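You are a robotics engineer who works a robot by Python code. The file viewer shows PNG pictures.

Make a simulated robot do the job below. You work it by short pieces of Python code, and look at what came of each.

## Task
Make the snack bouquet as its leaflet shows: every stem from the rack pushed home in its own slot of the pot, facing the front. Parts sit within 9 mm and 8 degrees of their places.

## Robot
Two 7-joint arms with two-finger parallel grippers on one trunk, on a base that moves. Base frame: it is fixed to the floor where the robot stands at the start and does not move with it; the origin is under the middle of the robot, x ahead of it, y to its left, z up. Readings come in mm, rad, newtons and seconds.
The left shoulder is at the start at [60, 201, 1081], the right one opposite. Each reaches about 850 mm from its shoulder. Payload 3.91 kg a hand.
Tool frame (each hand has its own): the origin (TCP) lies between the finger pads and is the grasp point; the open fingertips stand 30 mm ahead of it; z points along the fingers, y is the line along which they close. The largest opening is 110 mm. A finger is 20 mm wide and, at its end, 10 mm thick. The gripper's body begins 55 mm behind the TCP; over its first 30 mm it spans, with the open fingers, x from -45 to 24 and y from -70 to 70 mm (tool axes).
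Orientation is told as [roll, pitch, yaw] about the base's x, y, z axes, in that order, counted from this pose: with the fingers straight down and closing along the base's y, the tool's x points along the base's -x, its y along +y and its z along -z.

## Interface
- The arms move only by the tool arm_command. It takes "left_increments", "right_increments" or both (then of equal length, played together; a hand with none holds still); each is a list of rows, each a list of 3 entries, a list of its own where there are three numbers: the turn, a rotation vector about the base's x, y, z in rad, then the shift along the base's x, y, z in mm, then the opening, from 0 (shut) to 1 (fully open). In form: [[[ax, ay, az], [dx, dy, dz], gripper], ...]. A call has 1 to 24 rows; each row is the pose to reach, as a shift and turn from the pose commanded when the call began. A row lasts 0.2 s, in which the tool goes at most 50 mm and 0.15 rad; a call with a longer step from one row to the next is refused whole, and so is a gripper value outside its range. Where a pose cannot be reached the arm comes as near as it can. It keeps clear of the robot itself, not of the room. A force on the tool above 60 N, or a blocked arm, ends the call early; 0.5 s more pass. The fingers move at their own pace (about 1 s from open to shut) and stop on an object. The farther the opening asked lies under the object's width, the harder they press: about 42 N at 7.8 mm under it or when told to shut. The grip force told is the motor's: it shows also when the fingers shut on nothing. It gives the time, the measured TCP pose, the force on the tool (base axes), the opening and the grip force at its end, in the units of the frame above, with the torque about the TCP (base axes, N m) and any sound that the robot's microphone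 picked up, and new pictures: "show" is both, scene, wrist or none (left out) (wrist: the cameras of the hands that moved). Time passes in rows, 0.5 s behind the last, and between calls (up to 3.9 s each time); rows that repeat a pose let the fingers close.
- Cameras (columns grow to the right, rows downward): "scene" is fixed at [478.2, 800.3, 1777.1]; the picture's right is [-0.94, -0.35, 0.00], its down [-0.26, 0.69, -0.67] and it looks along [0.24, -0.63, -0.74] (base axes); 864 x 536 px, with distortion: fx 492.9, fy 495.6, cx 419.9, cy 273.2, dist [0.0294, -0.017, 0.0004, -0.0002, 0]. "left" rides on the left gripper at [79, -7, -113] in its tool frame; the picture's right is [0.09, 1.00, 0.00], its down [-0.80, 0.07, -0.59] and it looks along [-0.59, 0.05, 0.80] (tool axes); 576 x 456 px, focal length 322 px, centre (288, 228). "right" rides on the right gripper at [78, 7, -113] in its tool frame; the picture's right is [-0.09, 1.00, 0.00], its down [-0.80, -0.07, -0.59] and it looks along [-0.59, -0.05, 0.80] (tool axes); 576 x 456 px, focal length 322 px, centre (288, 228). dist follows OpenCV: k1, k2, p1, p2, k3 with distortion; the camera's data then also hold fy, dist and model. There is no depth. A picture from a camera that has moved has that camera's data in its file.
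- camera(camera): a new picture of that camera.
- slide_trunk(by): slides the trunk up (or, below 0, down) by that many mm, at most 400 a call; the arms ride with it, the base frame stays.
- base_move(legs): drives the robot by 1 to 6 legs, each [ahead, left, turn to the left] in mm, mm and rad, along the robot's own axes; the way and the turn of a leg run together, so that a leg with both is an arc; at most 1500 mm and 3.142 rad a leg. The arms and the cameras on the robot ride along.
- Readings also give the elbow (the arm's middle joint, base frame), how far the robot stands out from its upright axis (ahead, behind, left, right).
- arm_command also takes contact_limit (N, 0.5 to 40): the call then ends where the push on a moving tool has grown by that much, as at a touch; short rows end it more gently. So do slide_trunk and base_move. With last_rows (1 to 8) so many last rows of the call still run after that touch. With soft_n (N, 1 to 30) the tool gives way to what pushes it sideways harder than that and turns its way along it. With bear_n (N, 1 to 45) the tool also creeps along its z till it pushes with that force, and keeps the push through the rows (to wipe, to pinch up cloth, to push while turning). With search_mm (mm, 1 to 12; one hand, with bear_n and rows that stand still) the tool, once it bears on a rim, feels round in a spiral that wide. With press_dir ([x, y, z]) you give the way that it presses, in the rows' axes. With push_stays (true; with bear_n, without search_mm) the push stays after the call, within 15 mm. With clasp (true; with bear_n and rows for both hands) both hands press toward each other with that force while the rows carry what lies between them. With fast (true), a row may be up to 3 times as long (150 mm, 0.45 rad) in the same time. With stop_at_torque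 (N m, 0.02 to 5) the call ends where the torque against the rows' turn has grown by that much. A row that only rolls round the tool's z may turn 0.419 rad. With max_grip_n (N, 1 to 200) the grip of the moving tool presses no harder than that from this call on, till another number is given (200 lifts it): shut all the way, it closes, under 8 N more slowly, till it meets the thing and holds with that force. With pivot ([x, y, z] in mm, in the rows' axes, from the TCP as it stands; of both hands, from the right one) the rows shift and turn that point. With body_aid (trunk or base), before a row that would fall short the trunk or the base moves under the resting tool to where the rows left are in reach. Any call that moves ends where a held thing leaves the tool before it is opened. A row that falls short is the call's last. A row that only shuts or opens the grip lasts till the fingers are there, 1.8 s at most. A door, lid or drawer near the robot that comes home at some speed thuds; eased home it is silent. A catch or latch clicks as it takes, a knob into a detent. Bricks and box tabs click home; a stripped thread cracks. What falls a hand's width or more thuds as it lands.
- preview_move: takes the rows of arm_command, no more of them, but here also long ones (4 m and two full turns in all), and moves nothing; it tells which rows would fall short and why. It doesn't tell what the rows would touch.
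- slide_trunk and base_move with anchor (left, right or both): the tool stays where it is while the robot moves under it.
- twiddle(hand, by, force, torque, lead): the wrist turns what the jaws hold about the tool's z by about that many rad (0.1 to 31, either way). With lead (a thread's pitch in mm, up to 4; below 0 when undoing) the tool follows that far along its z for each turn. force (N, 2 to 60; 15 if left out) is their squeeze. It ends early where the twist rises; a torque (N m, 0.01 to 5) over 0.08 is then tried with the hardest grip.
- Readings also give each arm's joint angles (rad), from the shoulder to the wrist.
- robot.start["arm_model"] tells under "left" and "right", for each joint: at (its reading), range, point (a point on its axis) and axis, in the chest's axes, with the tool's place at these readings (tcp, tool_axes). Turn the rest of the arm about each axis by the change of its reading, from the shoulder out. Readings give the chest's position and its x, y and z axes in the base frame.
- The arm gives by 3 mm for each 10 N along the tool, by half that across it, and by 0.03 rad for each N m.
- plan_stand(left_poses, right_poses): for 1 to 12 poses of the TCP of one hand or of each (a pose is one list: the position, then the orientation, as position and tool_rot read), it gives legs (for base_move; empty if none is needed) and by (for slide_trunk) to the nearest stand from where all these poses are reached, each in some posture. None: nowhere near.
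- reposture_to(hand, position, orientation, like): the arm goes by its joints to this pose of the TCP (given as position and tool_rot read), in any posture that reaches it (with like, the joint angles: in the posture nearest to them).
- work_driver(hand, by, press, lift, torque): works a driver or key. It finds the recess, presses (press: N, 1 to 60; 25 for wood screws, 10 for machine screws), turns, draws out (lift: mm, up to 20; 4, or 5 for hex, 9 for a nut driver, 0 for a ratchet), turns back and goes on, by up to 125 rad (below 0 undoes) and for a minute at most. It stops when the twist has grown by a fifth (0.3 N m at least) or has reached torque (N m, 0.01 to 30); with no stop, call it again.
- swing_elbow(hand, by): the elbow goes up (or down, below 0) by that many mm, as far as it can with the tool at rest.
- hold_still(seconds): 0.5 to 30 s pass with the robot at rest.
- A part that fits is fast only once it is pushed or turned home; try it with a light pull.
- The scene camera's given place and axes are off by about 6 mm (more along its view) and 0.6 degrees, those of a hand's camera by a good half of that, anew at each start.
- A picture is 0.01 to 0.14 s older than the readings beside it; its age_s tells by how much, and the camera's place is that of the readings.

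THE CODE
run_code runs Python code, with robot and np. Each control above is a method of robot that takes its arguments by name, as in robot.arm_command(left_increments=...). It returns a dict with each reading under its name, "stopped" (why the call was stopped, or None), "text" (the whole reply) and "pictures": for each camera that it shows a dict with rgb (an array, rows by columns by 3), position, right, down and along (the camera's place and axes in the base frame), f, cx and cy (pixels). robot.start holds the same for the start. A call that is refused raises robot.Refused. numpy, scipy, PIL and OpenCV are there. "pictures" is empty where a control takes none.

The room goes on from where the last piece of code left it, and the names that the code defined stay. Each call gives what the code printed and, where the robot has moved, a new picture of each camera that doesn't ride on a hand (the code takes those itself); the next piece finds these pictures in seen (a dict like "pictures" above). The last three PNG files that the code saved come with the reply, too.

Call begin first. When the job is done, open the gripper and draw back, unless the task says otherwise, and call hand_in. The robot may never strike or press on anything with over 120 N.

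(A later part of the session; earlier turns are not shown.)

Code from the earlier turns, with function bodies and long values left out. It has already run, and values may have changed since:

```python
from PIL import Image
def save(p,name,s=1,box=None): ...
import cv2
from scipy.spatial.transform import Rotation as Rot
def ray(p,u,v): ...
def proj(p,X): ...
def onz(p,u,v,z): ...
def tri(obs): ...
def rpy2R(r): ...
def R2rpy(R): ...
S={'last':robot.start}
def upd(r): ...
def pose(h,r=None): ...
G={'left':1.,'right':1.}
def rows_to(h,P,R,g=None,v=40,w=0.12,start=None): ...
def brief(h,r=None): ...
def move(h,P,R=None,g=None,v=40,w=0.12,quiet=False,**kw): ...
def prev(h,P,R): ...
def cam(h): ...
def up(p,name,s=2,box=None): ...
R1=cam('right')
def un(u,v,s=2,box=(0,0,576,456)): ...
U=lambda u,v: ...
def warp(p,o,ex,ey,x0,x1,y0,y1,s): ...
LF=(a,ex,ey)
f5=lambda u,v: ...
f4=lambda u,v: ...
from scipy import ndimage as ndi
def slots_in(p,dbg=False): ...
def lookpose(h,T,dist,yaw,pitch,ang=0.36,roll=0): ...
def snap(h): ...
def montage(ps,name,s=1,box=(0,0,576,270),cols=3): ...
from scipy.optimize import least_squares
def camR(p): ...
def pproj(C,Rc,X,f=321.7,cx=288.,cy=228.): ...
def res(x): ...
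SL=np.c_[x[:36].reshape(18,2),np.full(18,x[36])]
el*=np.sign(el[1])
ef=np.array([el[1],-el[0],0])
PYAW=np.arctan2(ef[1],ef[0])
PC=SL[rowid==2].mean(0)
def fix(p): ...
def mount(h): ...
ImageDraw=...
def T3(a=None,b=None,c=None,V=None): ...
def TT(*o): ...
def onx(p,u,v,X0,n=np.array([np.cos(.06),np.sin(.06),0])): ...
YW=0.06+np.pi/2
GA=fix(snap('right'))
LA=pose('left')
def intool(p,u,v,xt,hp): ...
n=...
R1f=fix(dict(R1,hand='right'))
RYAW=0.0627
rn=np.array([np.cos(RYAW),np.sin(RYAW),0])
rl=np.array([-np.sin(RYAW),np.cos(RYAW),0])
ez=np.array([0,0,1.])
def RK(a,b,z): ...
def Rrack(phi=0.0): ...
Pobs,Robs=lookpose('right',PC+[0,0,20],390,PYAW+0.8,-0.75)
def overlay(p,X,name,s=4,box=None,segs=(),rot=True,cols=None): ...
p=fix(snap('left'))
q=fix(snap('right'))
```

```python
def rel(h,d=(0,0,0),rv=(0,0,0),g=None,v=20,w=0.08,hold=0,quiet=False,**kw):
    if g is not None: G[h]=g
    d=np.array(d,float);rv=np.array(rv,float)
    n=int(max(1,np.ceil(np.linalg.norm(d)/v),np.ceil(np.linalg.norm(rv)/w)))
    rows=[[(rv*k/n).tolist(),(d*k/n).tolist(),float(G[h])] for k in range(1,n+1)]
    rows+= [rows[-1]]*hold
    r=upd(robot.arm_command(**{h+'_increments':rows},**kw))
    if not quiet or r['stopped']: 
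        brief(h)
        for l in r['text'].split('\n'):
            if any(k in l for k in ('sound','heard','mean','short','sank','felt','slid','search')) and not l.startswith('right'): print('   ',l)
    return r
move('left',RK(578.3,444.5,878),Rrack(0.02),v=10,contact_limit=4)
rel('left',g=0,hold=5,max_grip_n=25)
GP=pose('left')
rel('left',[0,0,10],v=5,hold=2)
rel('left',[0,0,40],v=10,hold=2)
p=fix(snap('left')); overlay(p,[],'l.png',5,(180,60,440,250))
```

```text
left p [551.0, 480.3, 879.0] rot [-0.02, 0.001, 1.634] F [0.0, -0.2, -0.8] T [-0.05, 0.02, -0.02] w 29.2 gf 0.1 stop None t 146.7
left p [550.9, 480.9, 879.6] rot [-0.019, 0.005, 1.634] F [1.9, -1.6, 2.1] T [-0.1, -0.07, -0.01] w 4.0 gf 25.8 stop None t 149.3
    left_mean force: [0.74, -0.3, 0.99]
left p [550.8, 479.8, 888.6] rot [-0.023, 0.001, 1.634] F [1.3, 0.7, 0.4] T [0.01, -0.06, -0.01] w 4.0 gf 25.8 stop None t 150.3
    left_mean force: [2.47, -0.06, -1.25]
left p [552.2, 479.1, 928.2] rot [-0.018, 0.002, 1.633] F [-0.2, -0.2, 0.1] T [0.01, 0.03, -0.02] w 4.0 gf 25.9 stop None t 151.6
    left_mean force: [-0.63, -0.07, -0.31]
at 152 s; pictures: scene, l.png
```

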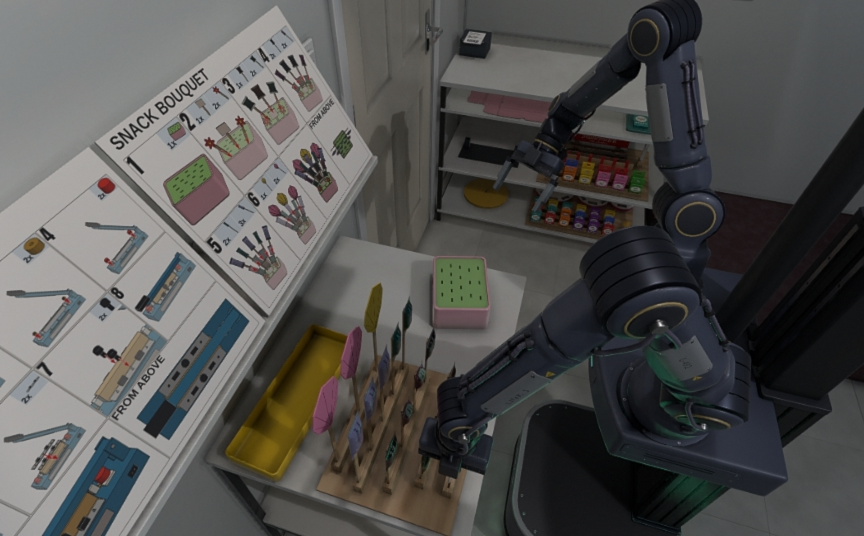

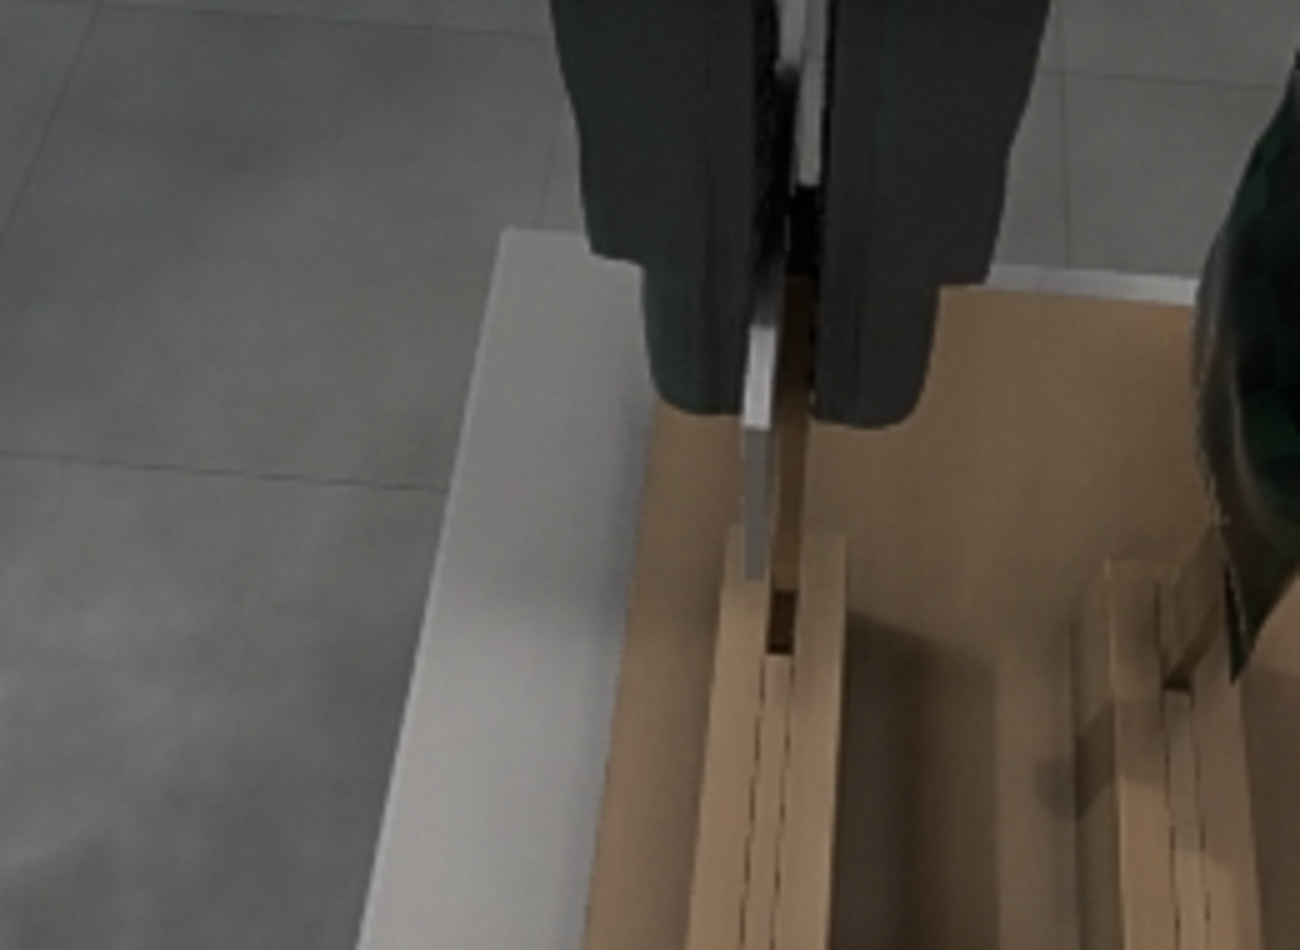

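```python
def Rpot(th): return rpy2R([0,th,PYAW+np.pi/2])
def axis(th): return el*np.sin(th)+ez*np.cos(th)
move('left',RK(572,444,1010),Rrack(0),quiet=True)
move('left',RK(572,150,1010),Rrack(0),quiet=True)
tip=np.array([0,-1.3,94.])
R=Rpot(0); move('left',SL[1]+axis(0)*40-R@tip,R)
move('left',SL[1]+axis(0)*14-R@tip,R)
def crop_at(p,X,hw,hh=None):
    u,v=proj(p,X)[0]; hh=hh or hw; return (int(u-hw),int(v-hh),int(u+hw),int(v+hh))
def pair(pl,pr,Xl,name='l.png',marks=(),segs=(),hw=50,s=8):
    a=overlay(pl,list(SL)+list(marks),None,s,crop_at(pl,Xl,hw),segs); b=overlay(pr,list(SL)+list(marks),None,s,crop_at(pr,Xl,hw),segs)
    M=Image.new('RGB',(a.width*2,a.height)); M.paste(a,(0,0)); M.paste(b,(a.width,0)); M.save(name)
    S['boxes']=(crop_at(pl,Xl,hw),crop_at(pr,Xl,hw),s,a.width); S['pics']=(pl,pr)
def pick(u,v):
    bl,br,s,W=S['boxes']
    if u<W: return (S['pics'][0],)+un(u,v,s,bl)
    return (S['pics'][1],)+un(u-W,v,s,br)
pl=fix(snap('left')); pr=fix(snap('right'))
Tw=pl['tcp']+pl['R']@tip
pair(pl,pr,Tw+[0,0,10],marks=[Tw]); print(S['last']['left_joint angles'])
```

```text
left p [636.5, 5.0, 994.0] rot [0.006, 0.0, 1.924] F [0.2, -0.4, -0.3] T [-0.01, 0.01, 0.0] w 4.0 gf 26.1 stop None t 157.3
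left p [637.4, 5.7, 966.8] rot [-0.002, -0.001, 1.933] F [0.1, 0.7, -0.4] T [-0.02, 0.0, 0.0] w 4.0 gf 25.4 stop None t 158.0
[-0.916, 1.11, -0.34, 1.347, 0.051, 0.946, 2.534]
at 159 s; pictures: scene, l.png
```

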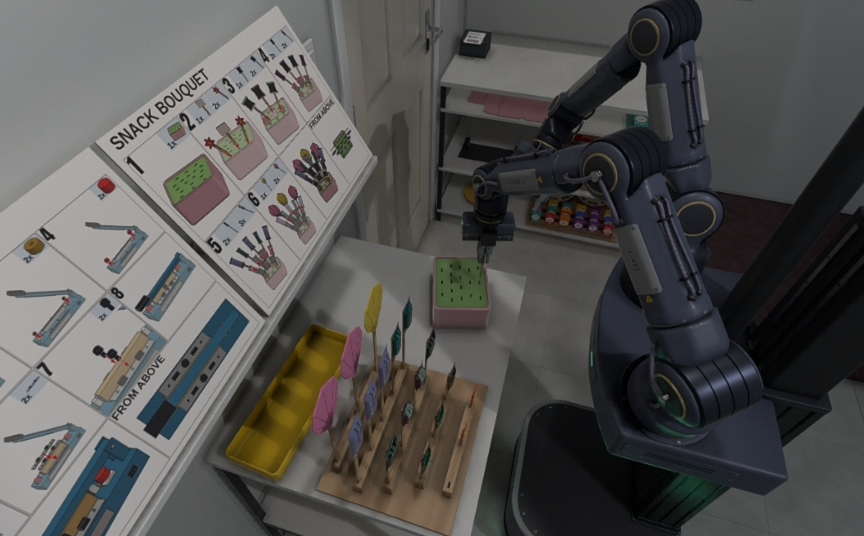

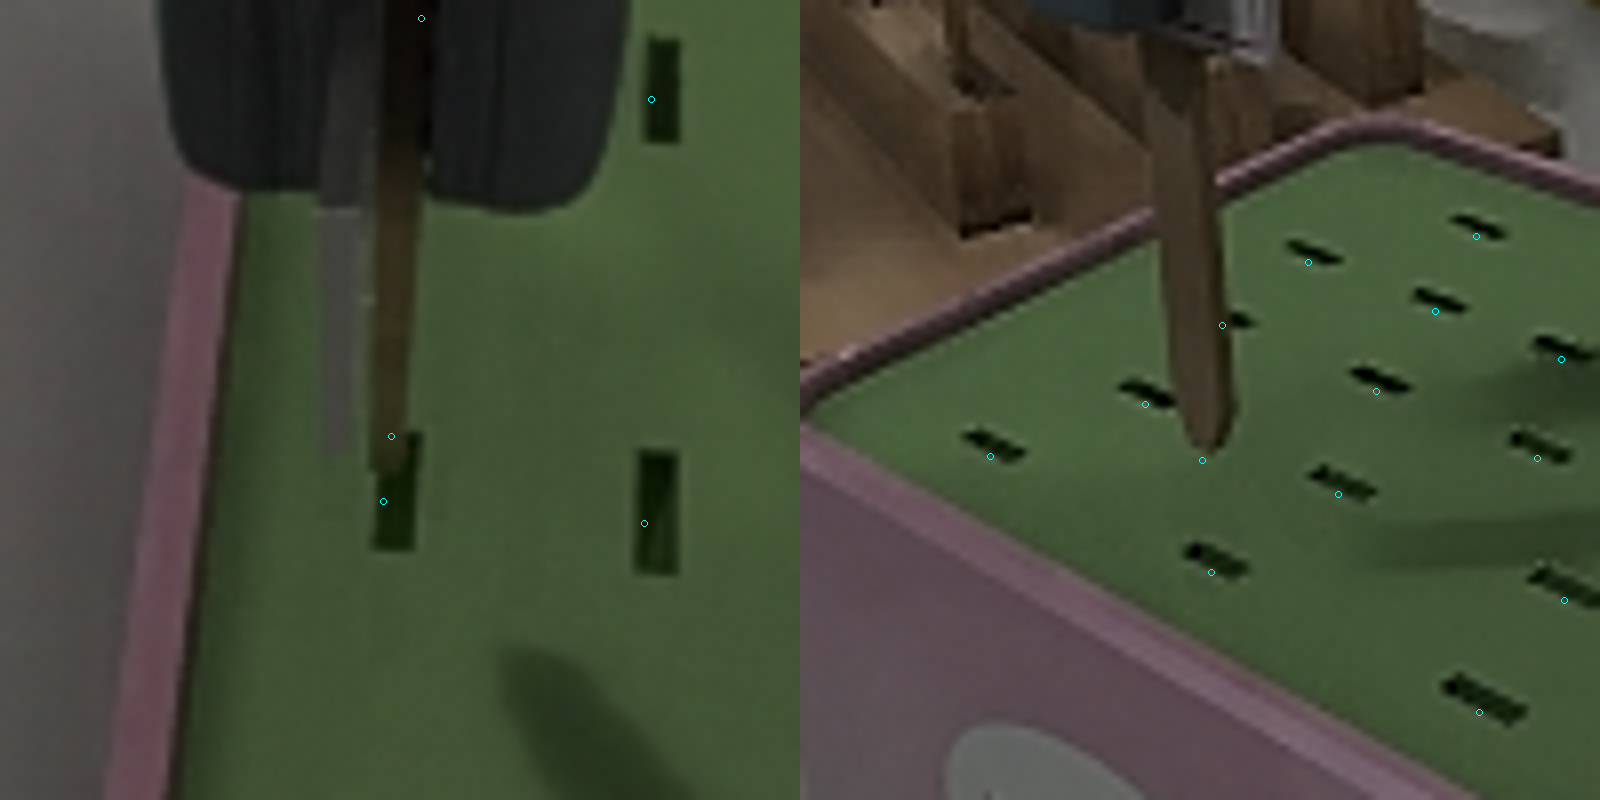

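```python
TH=np.radians([23.3,0,-23.3, 20.2,0,-20.2, 24,7.8,-7.8,-24, 25.8,13.1,0,-13.1,-25.8, 18.7,0,-18.7])
filled=set()
def slot_area(p,i):
    L=11.5/np.cos(TH[i])/2; W=1.9
    q=proj(p,[SL[i]+el*a*L+ef*b*W for a,b in((1,1),(1,-1),(-1,-1),(-1,1))])
    return abs(cv2.contourArea(q.astype(np.float32))),q
def blobs(p):
    im=p['rgb'].astype(float); Gc=im[...,1]
    bg=ndi.median_filter(Gc,size=17)
    grn=(im[...,1]>im[...,0]*1.15)&(im[...,1]>im[...,2]*1.25)
    dk=np.clip(1-Gc/np.maximum(bg,1),0,1)
    lab,n=ndi.label(dk>0.3); out=[]
    for i,sl in enumerate(ndi.find_objects(lab)):
        if sl[0].stop-sl[0].start>30 or sl[1].stop-sl[1].start>30: continue
        y0,y1,x0,x1=max(sl[0].start-5,0),sl[0].stop+5,max(sl[1].start-5,0),sl[1].stop+5
        mm=lab[y0:y1,x0:x1]==i+1
        if mm.sum()<6: continue
        ring=ndi.binary_dilation(mm,iterations=3)&~ndi.binary_dilation(mm,iterations=1)
        if grn[y0:y1,x0:x1][ring].mean()<0.97: continue
        m2=ndi.binary_dilation(mm,iterations=1); w=np.clip(dk[y0:y1,x0:x1],0,.55)*m2; yy,xx=np.nonzero(m2); ww=w[yy,xx]
        out.append((x0+(xx*ww).sum()/ww.sum(),y0+(yy*ww).sum()/ww.sum(),ww.sum()/.55))
    return np.array(out).reshape(-1,3)
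def reg(p,verbose=True):
    p=fix(p); b=blobs(p); pr_=proj(p,SL); pairs=[]
    for i in range(18):
        if i in filled or not len(b): continue
        d=np.linalg.norm(b[:,:2]-pr_[i],axis=1); j=d.argmin(); ar=b[j,2]/slot_area(p,i)[0]
        if d[j]<7 and 0.7<ar<1.6: pairs.append((i,b[j,0],b[j,1],ar))
    if not pairs:
        print('no slots seen',p['hand']); return p
    pairs=np.array(pairs); ii=pairs[:,0].astype(int); Rc=camR(p)
    def f(x):
        R_=Rot.from_rotvec(x[3:]).as_matrix()@Rc
        return np.r_[((pproj(p['position']+x[:3],R_,SL[ii])-pairs[:,1:3])/0.15).ravel(),x[:3]/0.9,x[3:]/0.003]
    s=least_squares(f,np.zeros(6),loss='soft_l1',x_scale=[1,1,1,.003,.003,.003]); x=s.x
    q=dict(p); q['position']=p['position']+x[:3]; q['right'],q['down'],q['along']=(Rot.from_rotvec(x[3:]).as_matrix()@Rc).T
    e=np.abs(f(x)[:-6]*.15)
    if verbose: print(p['hand'],'n',len(ii),'err',e.mean().round(2),e.max().round(2),'d',x[:3].round(1),(x[3:]*1000).round(1))
    if p['hand']=='left':
        t,Rm=mount('left'); Rt=camR(q)@Rm.T; q['Rv']=Rt; q['tcpv']=q['position']-Rt@t
    return q
pl=reg(pl); pr=reg(pr)
bl,br,s_,W_=S['boxes']; S['pics']=(pl,pr)
def plane_hit(a,b,c):
    o,w1=ray(*a); _,w2=ray(*b); n=np.cross(w1,w2); o2,w=ray(*c); return o2+w*((o-o2)@n)/(w@n)
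def potc(X,i): 
    d=X-SL[i]; a=axis(TH[i]); return np.array([d@ef,d@np.cross(a,ef),d@a])
X=plane_hit(pick(403,200),pick(387,465),pick(1210,453))
print('tip rel slot (back,left,up)',potc(X,1),'tool',pl['Rv'].T@(X-pl['tcpv']),pl['R'].T@(X-pl['tcp']))
print(tri([pick(387,470),pick(1210,453)]),X)
X2=plane_hit(pick(403,200),pick(387,465),pick(1176,60)); print(potc(X2,1))
print(R2rpy(pl['Rv']),R2rpy(pl['R']))
```

```text
left n 16 err 0.1 0.46 d [-0.5 -1.2  0.3] [-0.8  0.5 -0.1]
right n 16 err 0.07 0.25 d [-0.7 -0.5 -0.3] [-1.6  1.4  0.2]
tip rel slot (back,left,up) [-0.855 -2.055 16.648] tool [ 2.521 -0.764 92.023] [ 2.046 -0.088 93.226]
(array([639.226,   1.962, 874.532]), [0.7, 0.7]) [639.022   3.737 873.873]
[-0.598 -2.59  70.896]
[-0.004 -0.     1.931] [-0.004 -0.001  1.933]
at 159 s; pictures: none, as the robot has not moved
```

```python
tip=pl['Rv'].T@(X-pl['tcpv'])
def where(i,tip,verbose=False):
    p=reg(snap('left'),verbose); S['pl']=p
    return potc(p['tcpv']+p['Rv']@tip,i)
def frame(i):
    a=axis(TH[i]); return np.stack([ef,np.cross(a,ef),a],1)
def servo(i,tip,hgt,tol=(0.25,0.7,1.5),n=5,off=(0,0)):
    for k in range(n+1):
        e=where(i,tip)-[off[0],off[1],hgt]; print('  err',e.round(2))
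        if (np.abs(e)<tol).all() or k==n: return e
        rel('left',-frame(i)@e,v=10,quiet=True)
servo(1,tip,3)
pl=S['pl']; pr=reg(snap('right')); Tw=pl['tcpv']+pl['Rv']@tip
pair(pl,pr,Tw+[0,0,5],marks=[Tw],hw=40,s=10)
```

```text
err [-0.85 -2.07 13.77]
  err [-0.18 -0.2  -1.26]
right n 15 err 0.06 0.19 d [-0.7 -0.5 -0.3] [-1.9  1.2  0. ]
at 161 s; pictures: scene, l.png
```

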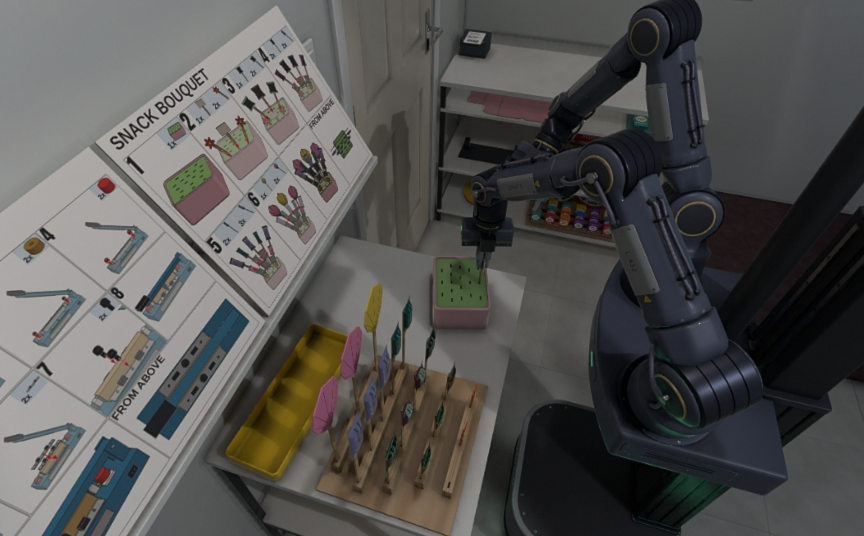

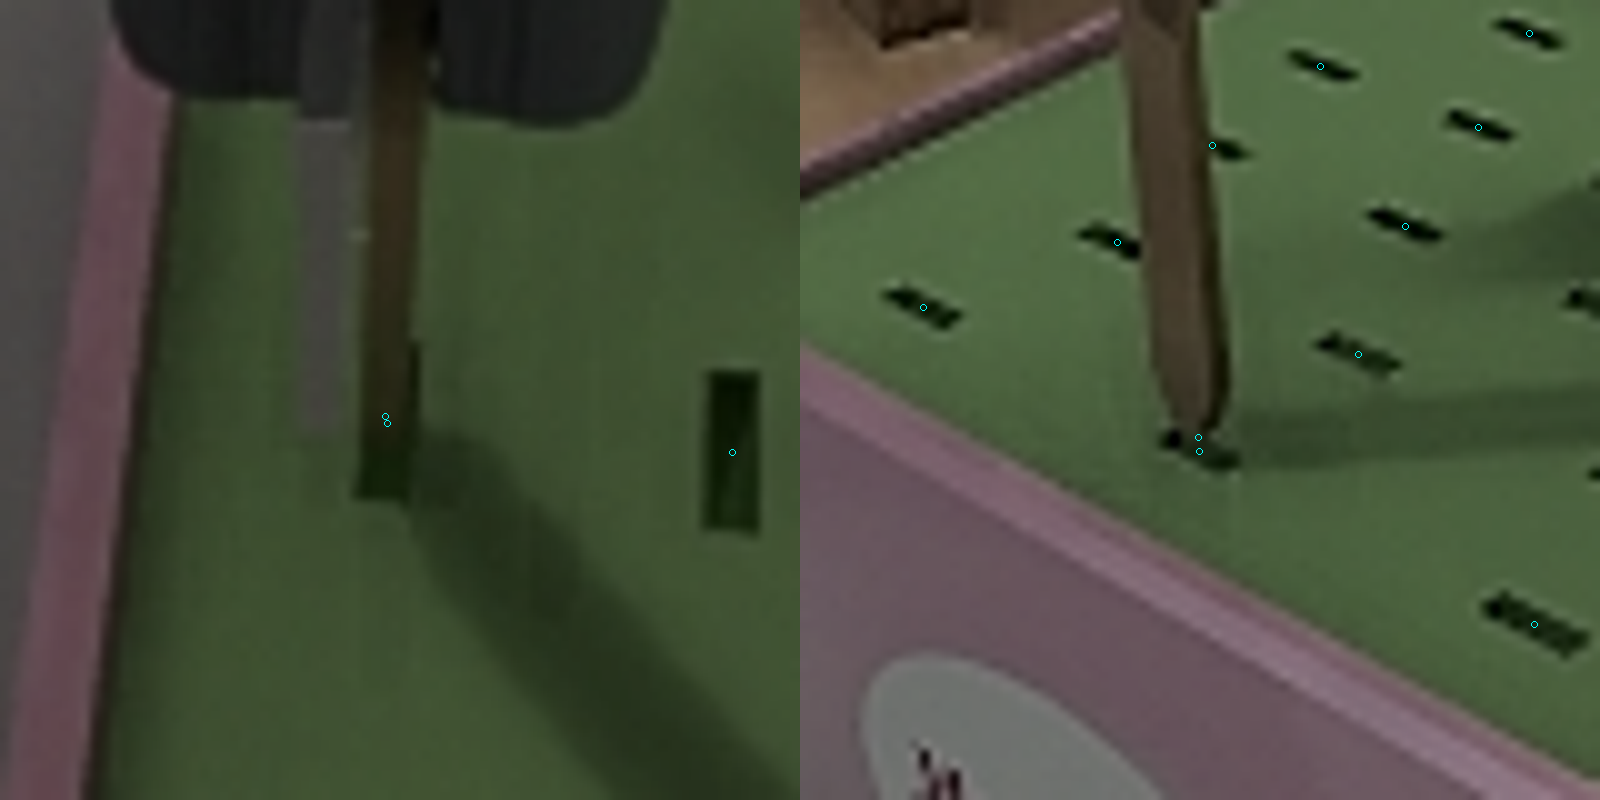

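```python
def meanF(r=None):
    r=r or S['last']; return np.array(r.get('left_mean force',r['left_force']))
def push(i,tip,d,lim=6,v=2.5):
    r=rel('left',-axis(TH[i])*d,v=v,quiet=True,contact_limit=lim)
    st=r['stopped']; snd=[l for l in r['text'].split('\n') if 'sound' in l or 'click' in l or 'heard' in l]
    e=where(i,tip); F=frame(i).T@meanF(); T=frame(i).T@np.array(S['last']['left_ft_torque'])
    print('  pos',e.round(1),'F(back,left,up)',F.round(1),'T',T.round(2),'w',S['last']['left_width'],st,snd)
    return e,F,st
for k in range(4):
    e,F,st=push(1,tip,6)
    if st: break
pl=S['pl']; pr=reg(snap('right')); Tw=pl['tcpv']+pl['Rv']@tip
pair(pl,pr,SL[1]+[0,0,10],marks=[Tw],hw=50,s=8)
```

```text
pos [-0.1  0.1 -5. ] F(back,left,up) [ 0.4 -0.1 -0.3] T [-0.01  0.   -0.03] w 4.0 None []
  pos [ -0.3  -0.  -10.8] F(back,left,up) [0.6 0.3 0.3] T [ 0.   -0.04  0.  ] w 4.0 None []
  pos [ -0.4   0.2 -16.8] F(back,left,up) [ 1.  -0.1  0.3] T [ 0.   -0.05  0.01] w 4.0 None []
  pos [ -0.4   0.3 -22.2] F(back,left,up) [ 1.  -0.4  0.8] T [ 0.03 -0.06  0.03] w 4.0 None []
right n 13 err 0.07 0.27 d [-0.7 -0.4 -0.5] [-1.6  0.8  0. ]
at 168 s; pictures: scene, l.png
```

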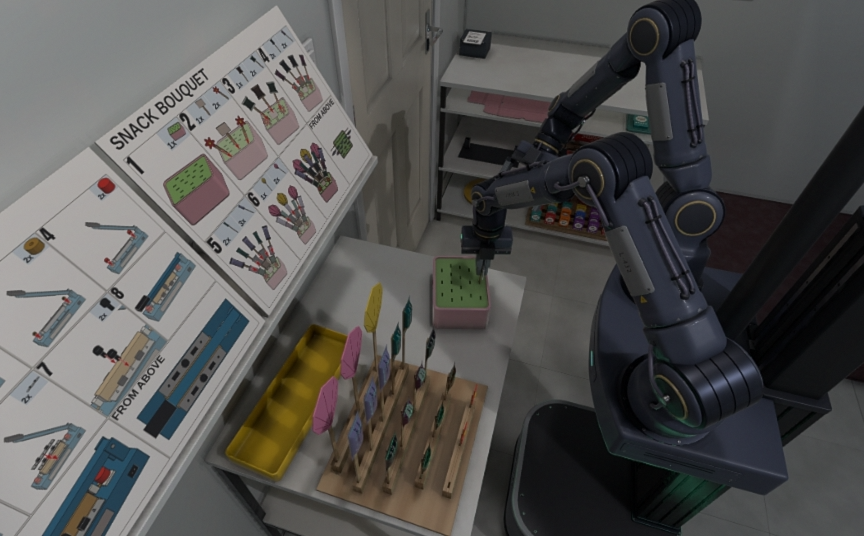

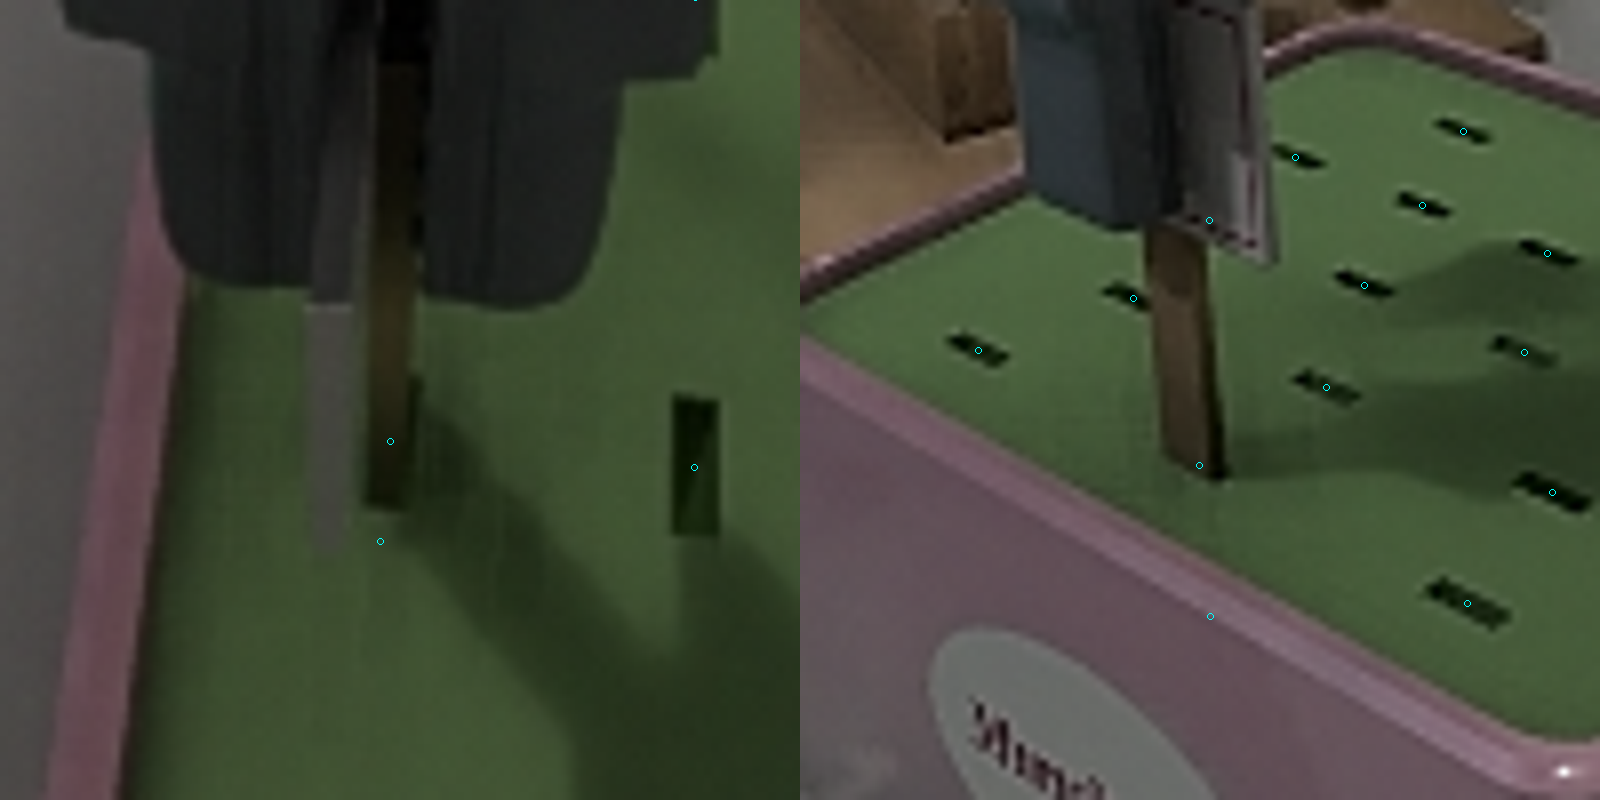

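```python
for k in range(7):
    e,F,st=push(1,tip,4,lim=8,v=2)
    if st or F[2]>8: break
pl=S['pl']; pr=reg(snap('right')); Tw=pl['tcpv']+pl['Rv']@tip
pair(pl,pr,SL[1]+[0,0,10],marks=[Tw],hw=50,s=8)
```

```text
pos [ -0.3  -0.1 -27.5] F(back,left,up) [1.2 0.1 0.8] T [ 0.02 -0.09  0.01] w 4.0 None []
  pos [ -0.4   0.4 -30.7] F(back,left,up) [ 2.2 -0.5  0.9] T [-0.04 -0.13  0.03] w 4.0 None []
  pos [ -0.3   0.4 -35.3] F(back,left,up) [ 1.5  0.3 -0. ] T [ 0.05 -0.1   0.02] w 4.0 None []
  pos [ -0.3  -0.1 -39. ] F(back,left,up) [ 1.2 -0.1  0. ] T [-0.01 -0.07 -0.02] w 4.0 None []
  pos [ -0.3   0.5 -42.8] F(back,left,up) [1.5 0.4 0.3] T [ 0.03 -0.06  0.  ] w 4.0 None []
  pos [ -0.2   0.3 -44.3] F(back,left,up) [0.7 1.2 6.7] T [ 0.13 -0.09 -0.02] w 4.0 None []
left p [637.7, 6.9, 906.2] rot [-0.004, -0.001, 1.933] F [1.7, -1.0, -0.4] T [0.0, -0.09, 0.02] w 4.0 gf 26.2 stop stopped in row 2 (left hand): the force on the tool changed by as much as was asked; the commanded pose now lies on the row's line, as far along as the tool got t 176.1
  pos [ -0.3  -0.5 -44.1] F(back,left,up) [ 1.1 -1.   1. ] T [-0.08 -0.07  0.03] w 4.0 stopped in row 2 (left hand): the force on the tool changed by as much as was asked; the commanded pose now lies on the row's line, as far along as the tool got []
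right n 12 err 0.07 0.25 d [-0.8 -0.1 -0.6] [-1.8  0.5 -0.5]
at 177 s; pictures: scene, l.png
```

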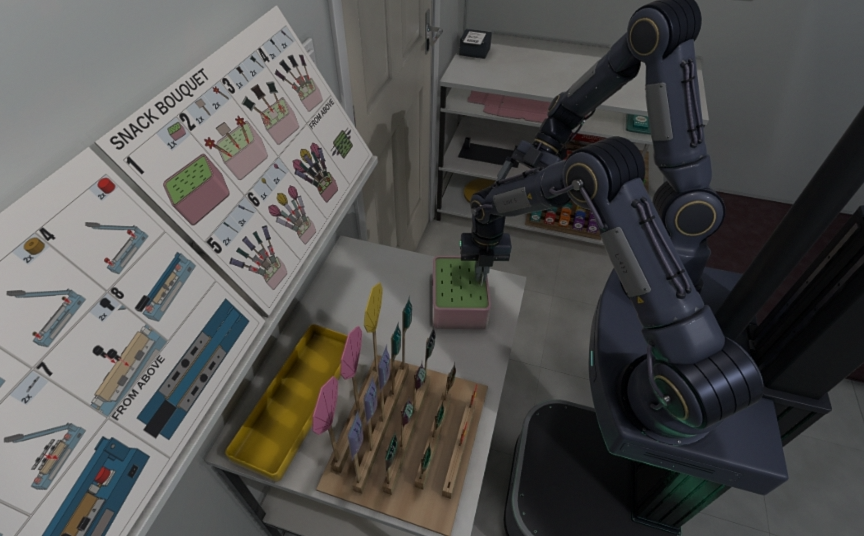

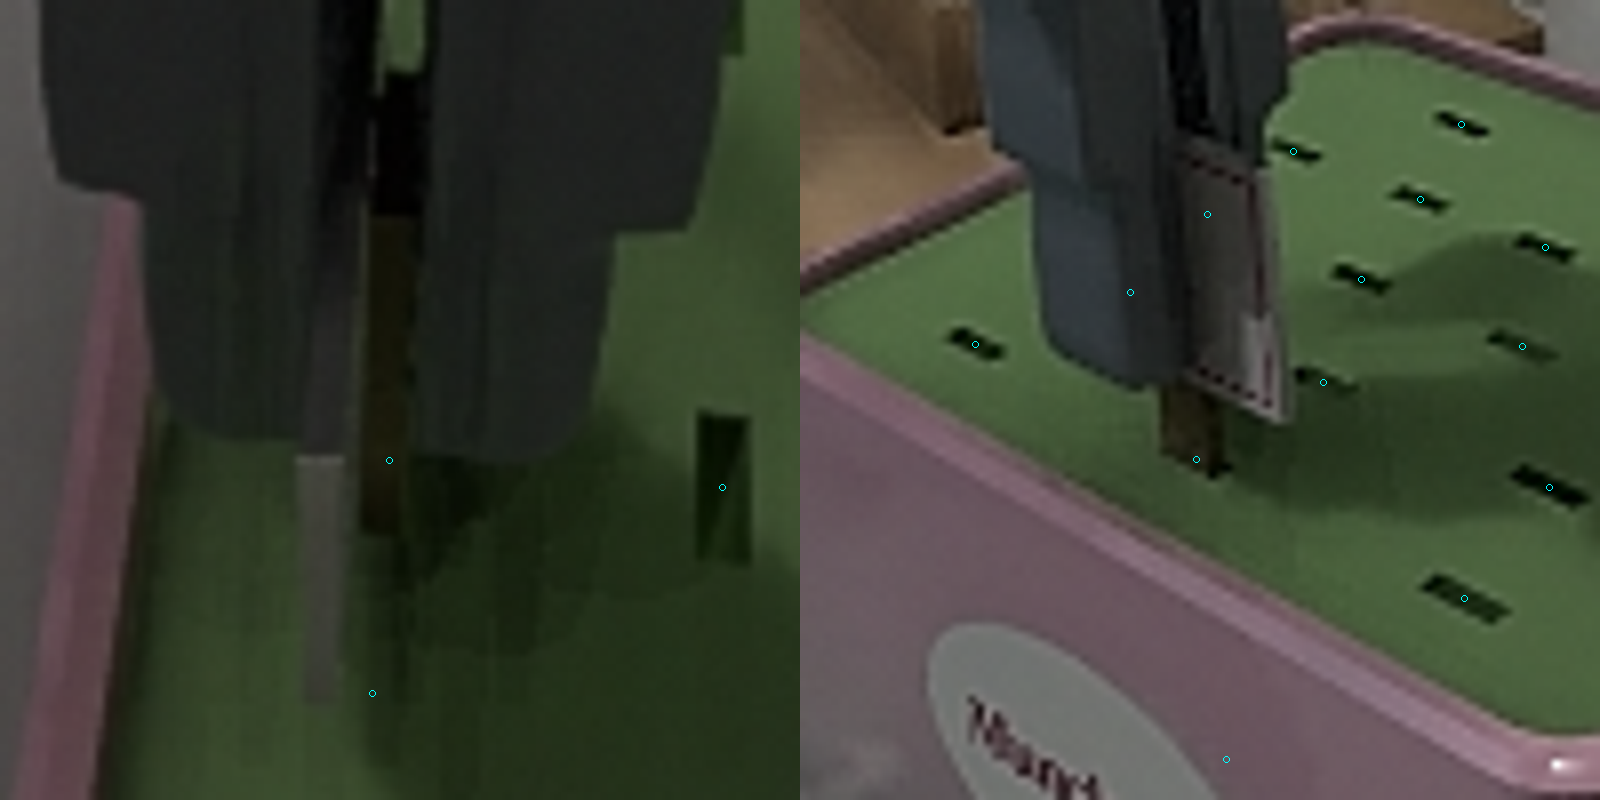

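```python
print(S['last']['text'])
e,F,st=push(1,tip,-2,lim=4,v=1)
e,F,st=push(1,tip,-2,lim=4,v=1)
```

```text
clock: 177.1
left_position: [637.5, 7.4, 906.1]
left_tool_rot: [-0.005, 0.005, 1.932]
left_force: [2.3, -0.6, 1.8]
left_mean force: [1.61, -0.71, 2.02]
left_ft_torque: [-0.09, -0.09, -0.01]
left_width: 4.0
left_finger_force: 25.7
left_joint angles: [-0.873, 1.215, -0.314, 1.367, 0.044, 0.808, 2.536]
left_elbow: [448.8, 138.9, 1325.6]
right_position: [604.9, -177.5, 1020.4]
right_tool_rot: [0.005, -0.754, 1.157]
right_force: [1.0, -0.6, -0.4]
right_mean force: [0.0, 0.24, 0.35]
right_ft_torque: [-0.02, -0.01, 0.01]
right_width: 110.1
right_finger_force: 0.2
right_joint angles: [-0.07, 0.438, -0.906, 1.981, 0.942, 1.108, -2.468]
right_elbow: [412.2, -177.6, 1423.0]
trunk travel left (down, up): [-576.0, 14.0]
robot x, y, heading: [186.4, 101.3, 0.091]
stands out: [502.0, 287.0, 297.0, 492.0]
chest position: [187.8, 99.3, 1131.7]
chest axes: [[0.9962, 0.0867, -0.0019], [-0.0867, 0.9962, 0.0014], [0.002, -0.0013, 1.0]]
  pos [ -0.4   0.3 -42.8] F(back,left,up) [ 3.1  0.3 -0.8] T [ 0.03 -0.19  0.04] w 4.0 None []
  pos [ -0.3  -0.6 -40.2] F(back,left,up) [ 3.2  0.1 -1.2] T [-0.   -0.15  0.03] w 4.0 None []
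at 180 s; pictures: scene
```

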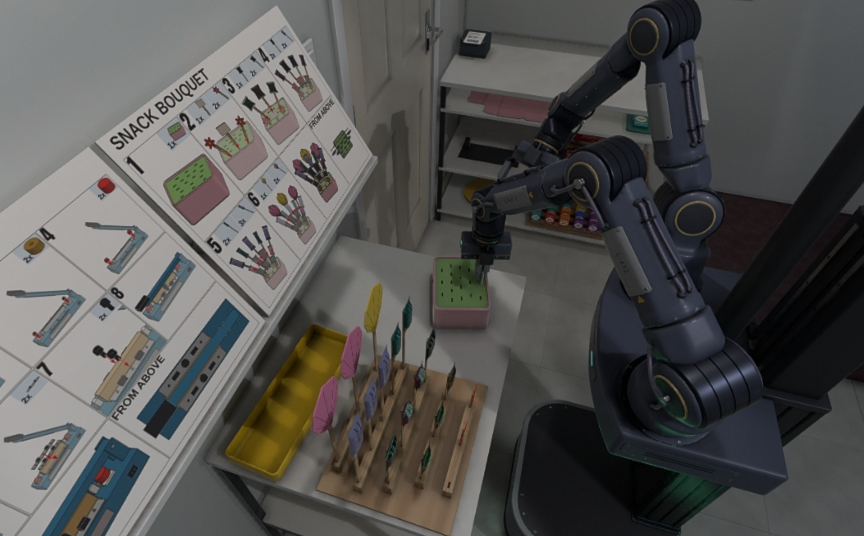

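```python
rel('left',ef*1.0,quiet=True)
for k in range(6):
    e,F,st=push(1,tip,2.2,lim=25,v=1.1)
    if st or F[2]>18: break
```

```text
pos [ -0.3  -0.5 -42.4] F(back,left,up) [ 0.6 -0.2  0.4] T [ 0.02 -0.09  0.01] w 4.0 None []
  pos [ -0.4   0.5 -44. ] F(back,left,up) [ 1.  -0.   1.1] T [-0.03 -0.07  0.04] w 4.0 None []
  pos [ -0.3   0.4 -44.1] F(back,left,up) [-0.2  1.5  7.5] T [ 0.06 -0.02 -0.02] w 4.0 None []
  pos [ -0.2   0.2 -44.2] F(back,left,up) [ 0.3  2.  12.1] T [0.17 0.01 0.04] w 4.0 None []
  pos [ -0.1   0.1 -44.4] F(back,left,up) [-0.1  2.5 17.1] T [ 0.2  -0.02  0.01] w 4.0 None []
  pos [ -0.   -0.2 -44.4] F(back,left,up) [-0.7  2.1 18.7] T [0.17 0.04 0.  ] w 4.0 None []
at 188 s; pictures: scene
```

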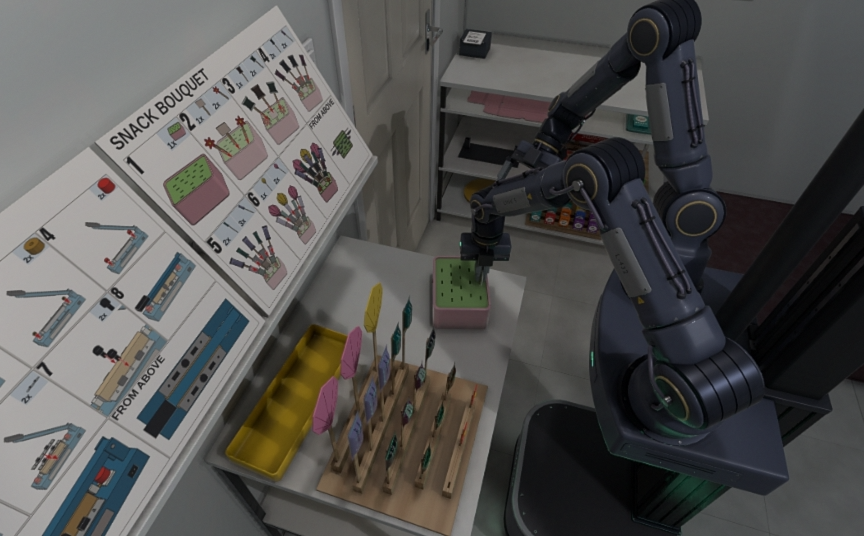

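```python
e,F,st=push(1,tip,-6,lim=30,v=3)
rel('left',g=18/110,hold=3)
filled.add(1)
rel('left',axis(0)*90,v=25)
pr=reg(snap('right')); overlay(pr,[],'r.png',5,(180,40,440,220))
def to_rack(a,b,zsafe,z,phi=0.02,g=0.27):
    p0,_=pose('left')
    if p0[2]<zsafe-5: move('left',[p0[0],p0[1],zsafe],quiet=True)
    move('left',RK(a,b,zsafe),Rrack(phi),g=g,quiet=True)
    move('left',RK(a,b,z),Rrack(phi),v=25)
move('left',RK(578,150,1010),Rrack(0),quiet=True)
to_rack(578.5,272.5,1010,935)
p=fix(snap('left'))
overlay(p,[RK(577.5,272.5,890),RK(577.5,272.5,868),RK(581.5,272.5,818)]+[RK(577.5,272.5+s_*20,868+z_) for s_ in(-1,1) for z_ in(-11.5,11.5)],'l.png',5,(180,60,440,250))
```

```text
pos [ -0.1  -0.3 -44.2] F(back,left,up) [0.3 0.2 6.2] T [-0.03 -0.02 -0.02] w 4.0 None []
left p [638.8, 8.4, 904.7] rot [-0.004, -0.003, 1.933] F [0.3, -0.1, 0.0] T [0.03, 0.01, 0.01] w 18.0 gf 0.1 stop None t 190.8
    left_mean force: [0.2, -0.13, -0.11]
left p [637.2, 7.4, 993.1] rot [-0.004, -0.003, 1.933] F [-0.5, 1.1, 0.5] T [-0.01, 0.0, -0.01] w 18.0 gf 0.1 stop None t 192.1
right n 13 err 0.07 0.22 d [-1.   0.1 -0.6] [-1.9  0.2 -0.9]
left p [558.2, 307.1, 934.1] rot [-0.023, -0.003, 1.631] F [-0.8, -0.1, -1.4] T [0.0, 0.0, 0.01] w 30.3 gf 0.1 stop None t 196.8
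at 197 s; pictures: scene, r.png, l.png
```

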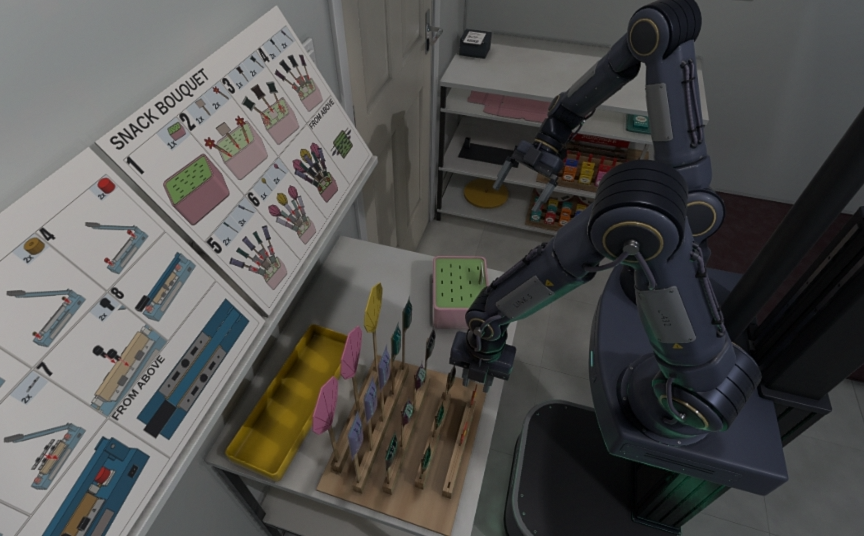

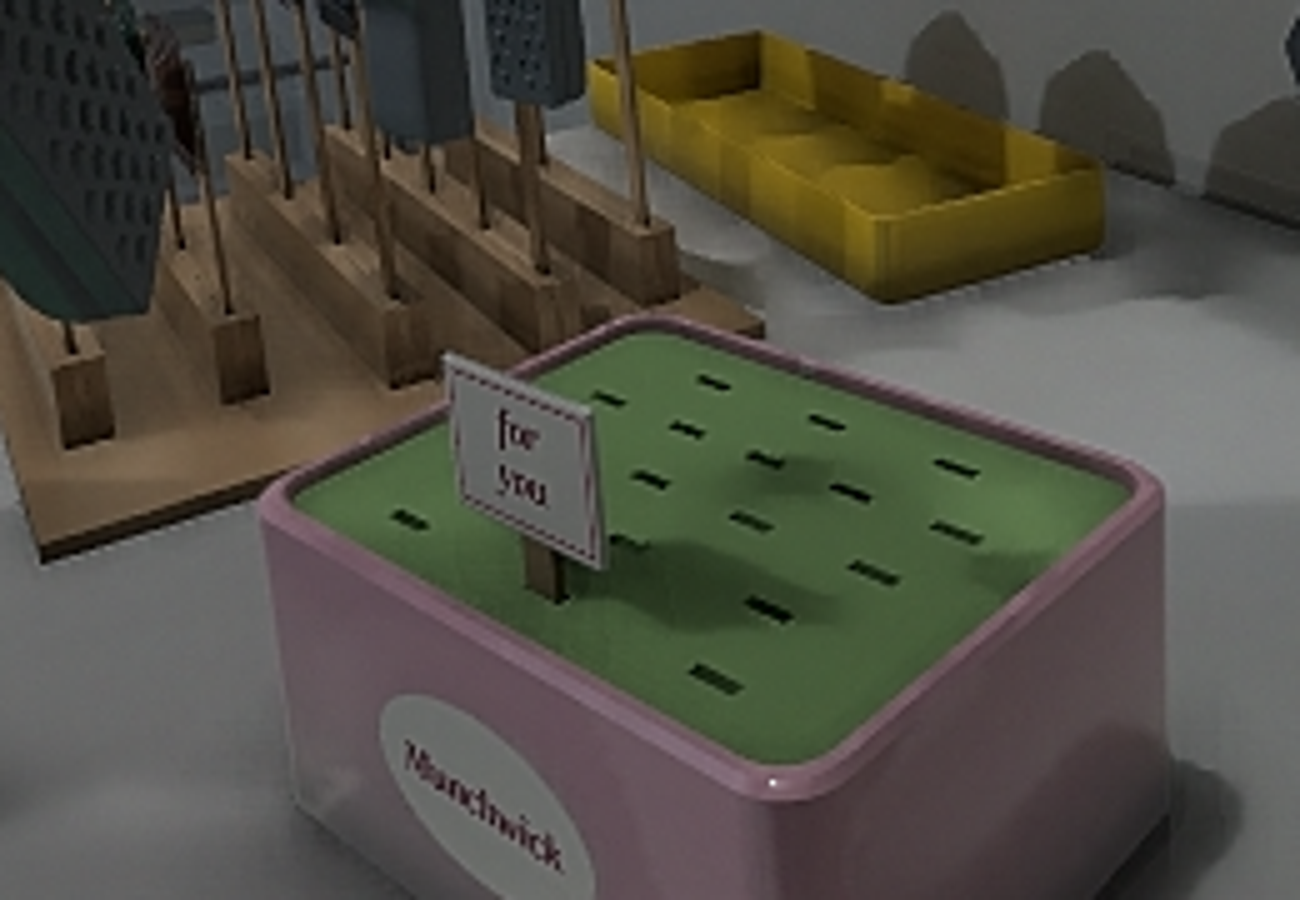

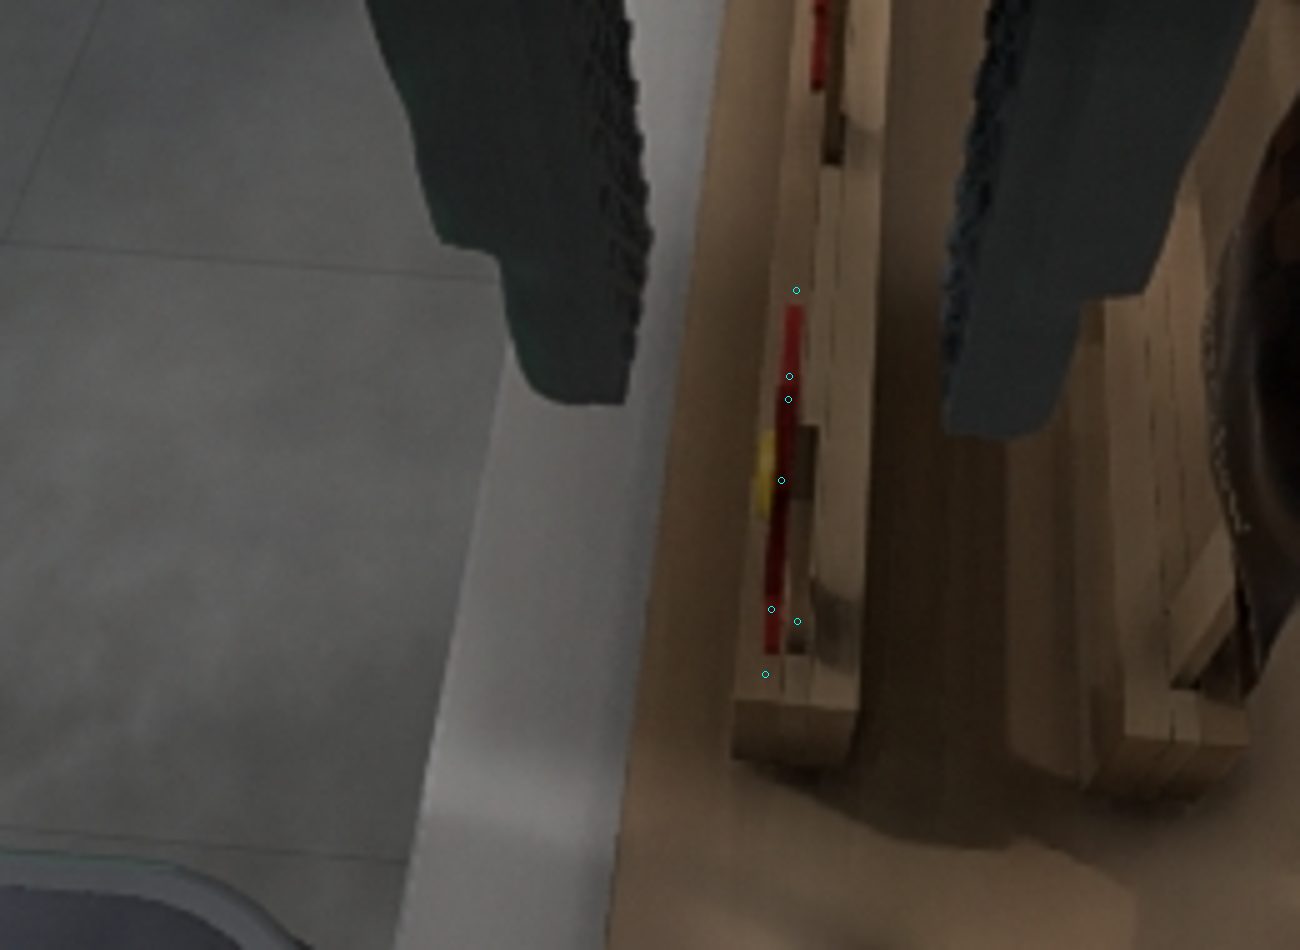

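```python
def grab(a,b,z,phi=0.02,gn=25,lift=50):
    r=move('left',RK(a,b,z),Rrack(phi),v=10,contact_limit=4)
    if r['stopped']: return None
    rel('left',g=0,hold=5,max_grip_n=gn)
    zg=pose('left')[0][2]
    d=-Rrack(min(phi,0.025))[:,2]
    rel('left',d*10,v=5,hold=2)
    rel('left',d*(lift-10),v=10,hold=2)
    return zg
def hover(i,tip,h=15,hpre=45,dth=0):
    R=Rpot(TH[i]+dth)
    r=move('left',SL[i]+axis(TH[i])*hpre-R@tip,R,quiet=True)
    r=move('left',SL[i]+axis(TH[i])*h-R@tip,R,v=15,contact_limit=4); print(r['left_joint angles'])
def look(i,tip,hw=50,s=8,up_=10):
    pl=reg(snap('left')); pr=reg(snap('right')); Tw=pl['tcpv']+pl['Rv']@tip
    pair(pl,pr,Tw+axis(TH[i])*up_,marks=[Tw],hw=hw,s=s); print('pred',potc(Tw,i).round(1)); return pl,pr
for i in (0,2): 
    R=Rpot(TH[i]); prev('left',SL[i]+axis(TH[i])*15-R@np.array([0,0,97.]),R)
zg=grab(578.3,272.5,883)
tip=np.array([0,-1.5,zg-786.])
move('left',RK(572,272,1010),Rrack(0),quiet=True)
move('left',RK(572,150,1020),Rrack(0),quiet=True)
move('left',SL[2]+[0,0,165],Rpot(0),quiet=True)
hover(2,tip)
pl,pr=look(2,tip)
```

```text
every row is in reach
left hand would fall short: row 5 (row 5: joint 4 at its end (1 is at the shoulder); short by 12.0 mm and 0.017 rad; no clear posture reaches the last pose from here; it does with the base 0.0 mm ahead and -100.0 to the left; it does with the tool turned by [-0.227, -0.454, -0.157] rad about the base axes; with body_aid the robot looks for a place from which the rows are in reach)
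left p [562.1, 309.6, 881.7] rot [-0.023, -0.003, 1.631] F [0.0, 0.7, -1.0] T [-0.02, 0.01, 0.01] w 30.3 gf 0.1 stop None t 199.7
left p [561.0, 310.6, 881.6] rot [-0.023, -0.002, 1.639] F [2.7, 0.6, 2.3] T [-0.01, -0.08, 0.02] w 6.0 gf 25.7 stop None t 202.3
    left_mean force: [0.66, 0.22, 0.87]
left p [562.7, 307.6, 892.3] rot [-0.019, -0.005, 1.639] F [-0.1, 1.2, -0.1] T [0.11, 0.03, 0.01] w 6.0 gf 25.5 stop None t 203.8
    left_mean force: [0.38, 0.89, 0.28]
left p [560.1, 308.7, 932.6] rot [-0.021, -0.003, 1.639] F [0.7, -0.6, 0.0] T [-0.01, -0.01, 0.01] w 6.0 gf 25.3 stop None t 205.1
    left_mean force: [-0.06, 0.3, 0.01]
left p [669.3, -83.1, 988.4] rot [-0.003, -0.344, 1.933] F [0.4, -0.6, -2.3] T [0.07, 0.02, 0.01] w 6.0 gf 25.5 stop None t 211.8
[-0.855, 1.747, -0.394, 0.045, 0.009, 1.922, 2.672]
left n 15 err 0.03 0.14 d [ 0.5 -1.7 -0.4] [-1.1 -1.4 -0.1]
right n 11 err 0.05 0.25 d [-0.8 -0.1 -0.6] [-1.7  0.5 -0.4]
pred [-2.1  4.5 43.3]
at 213 s; pictures: scene, l.png
```

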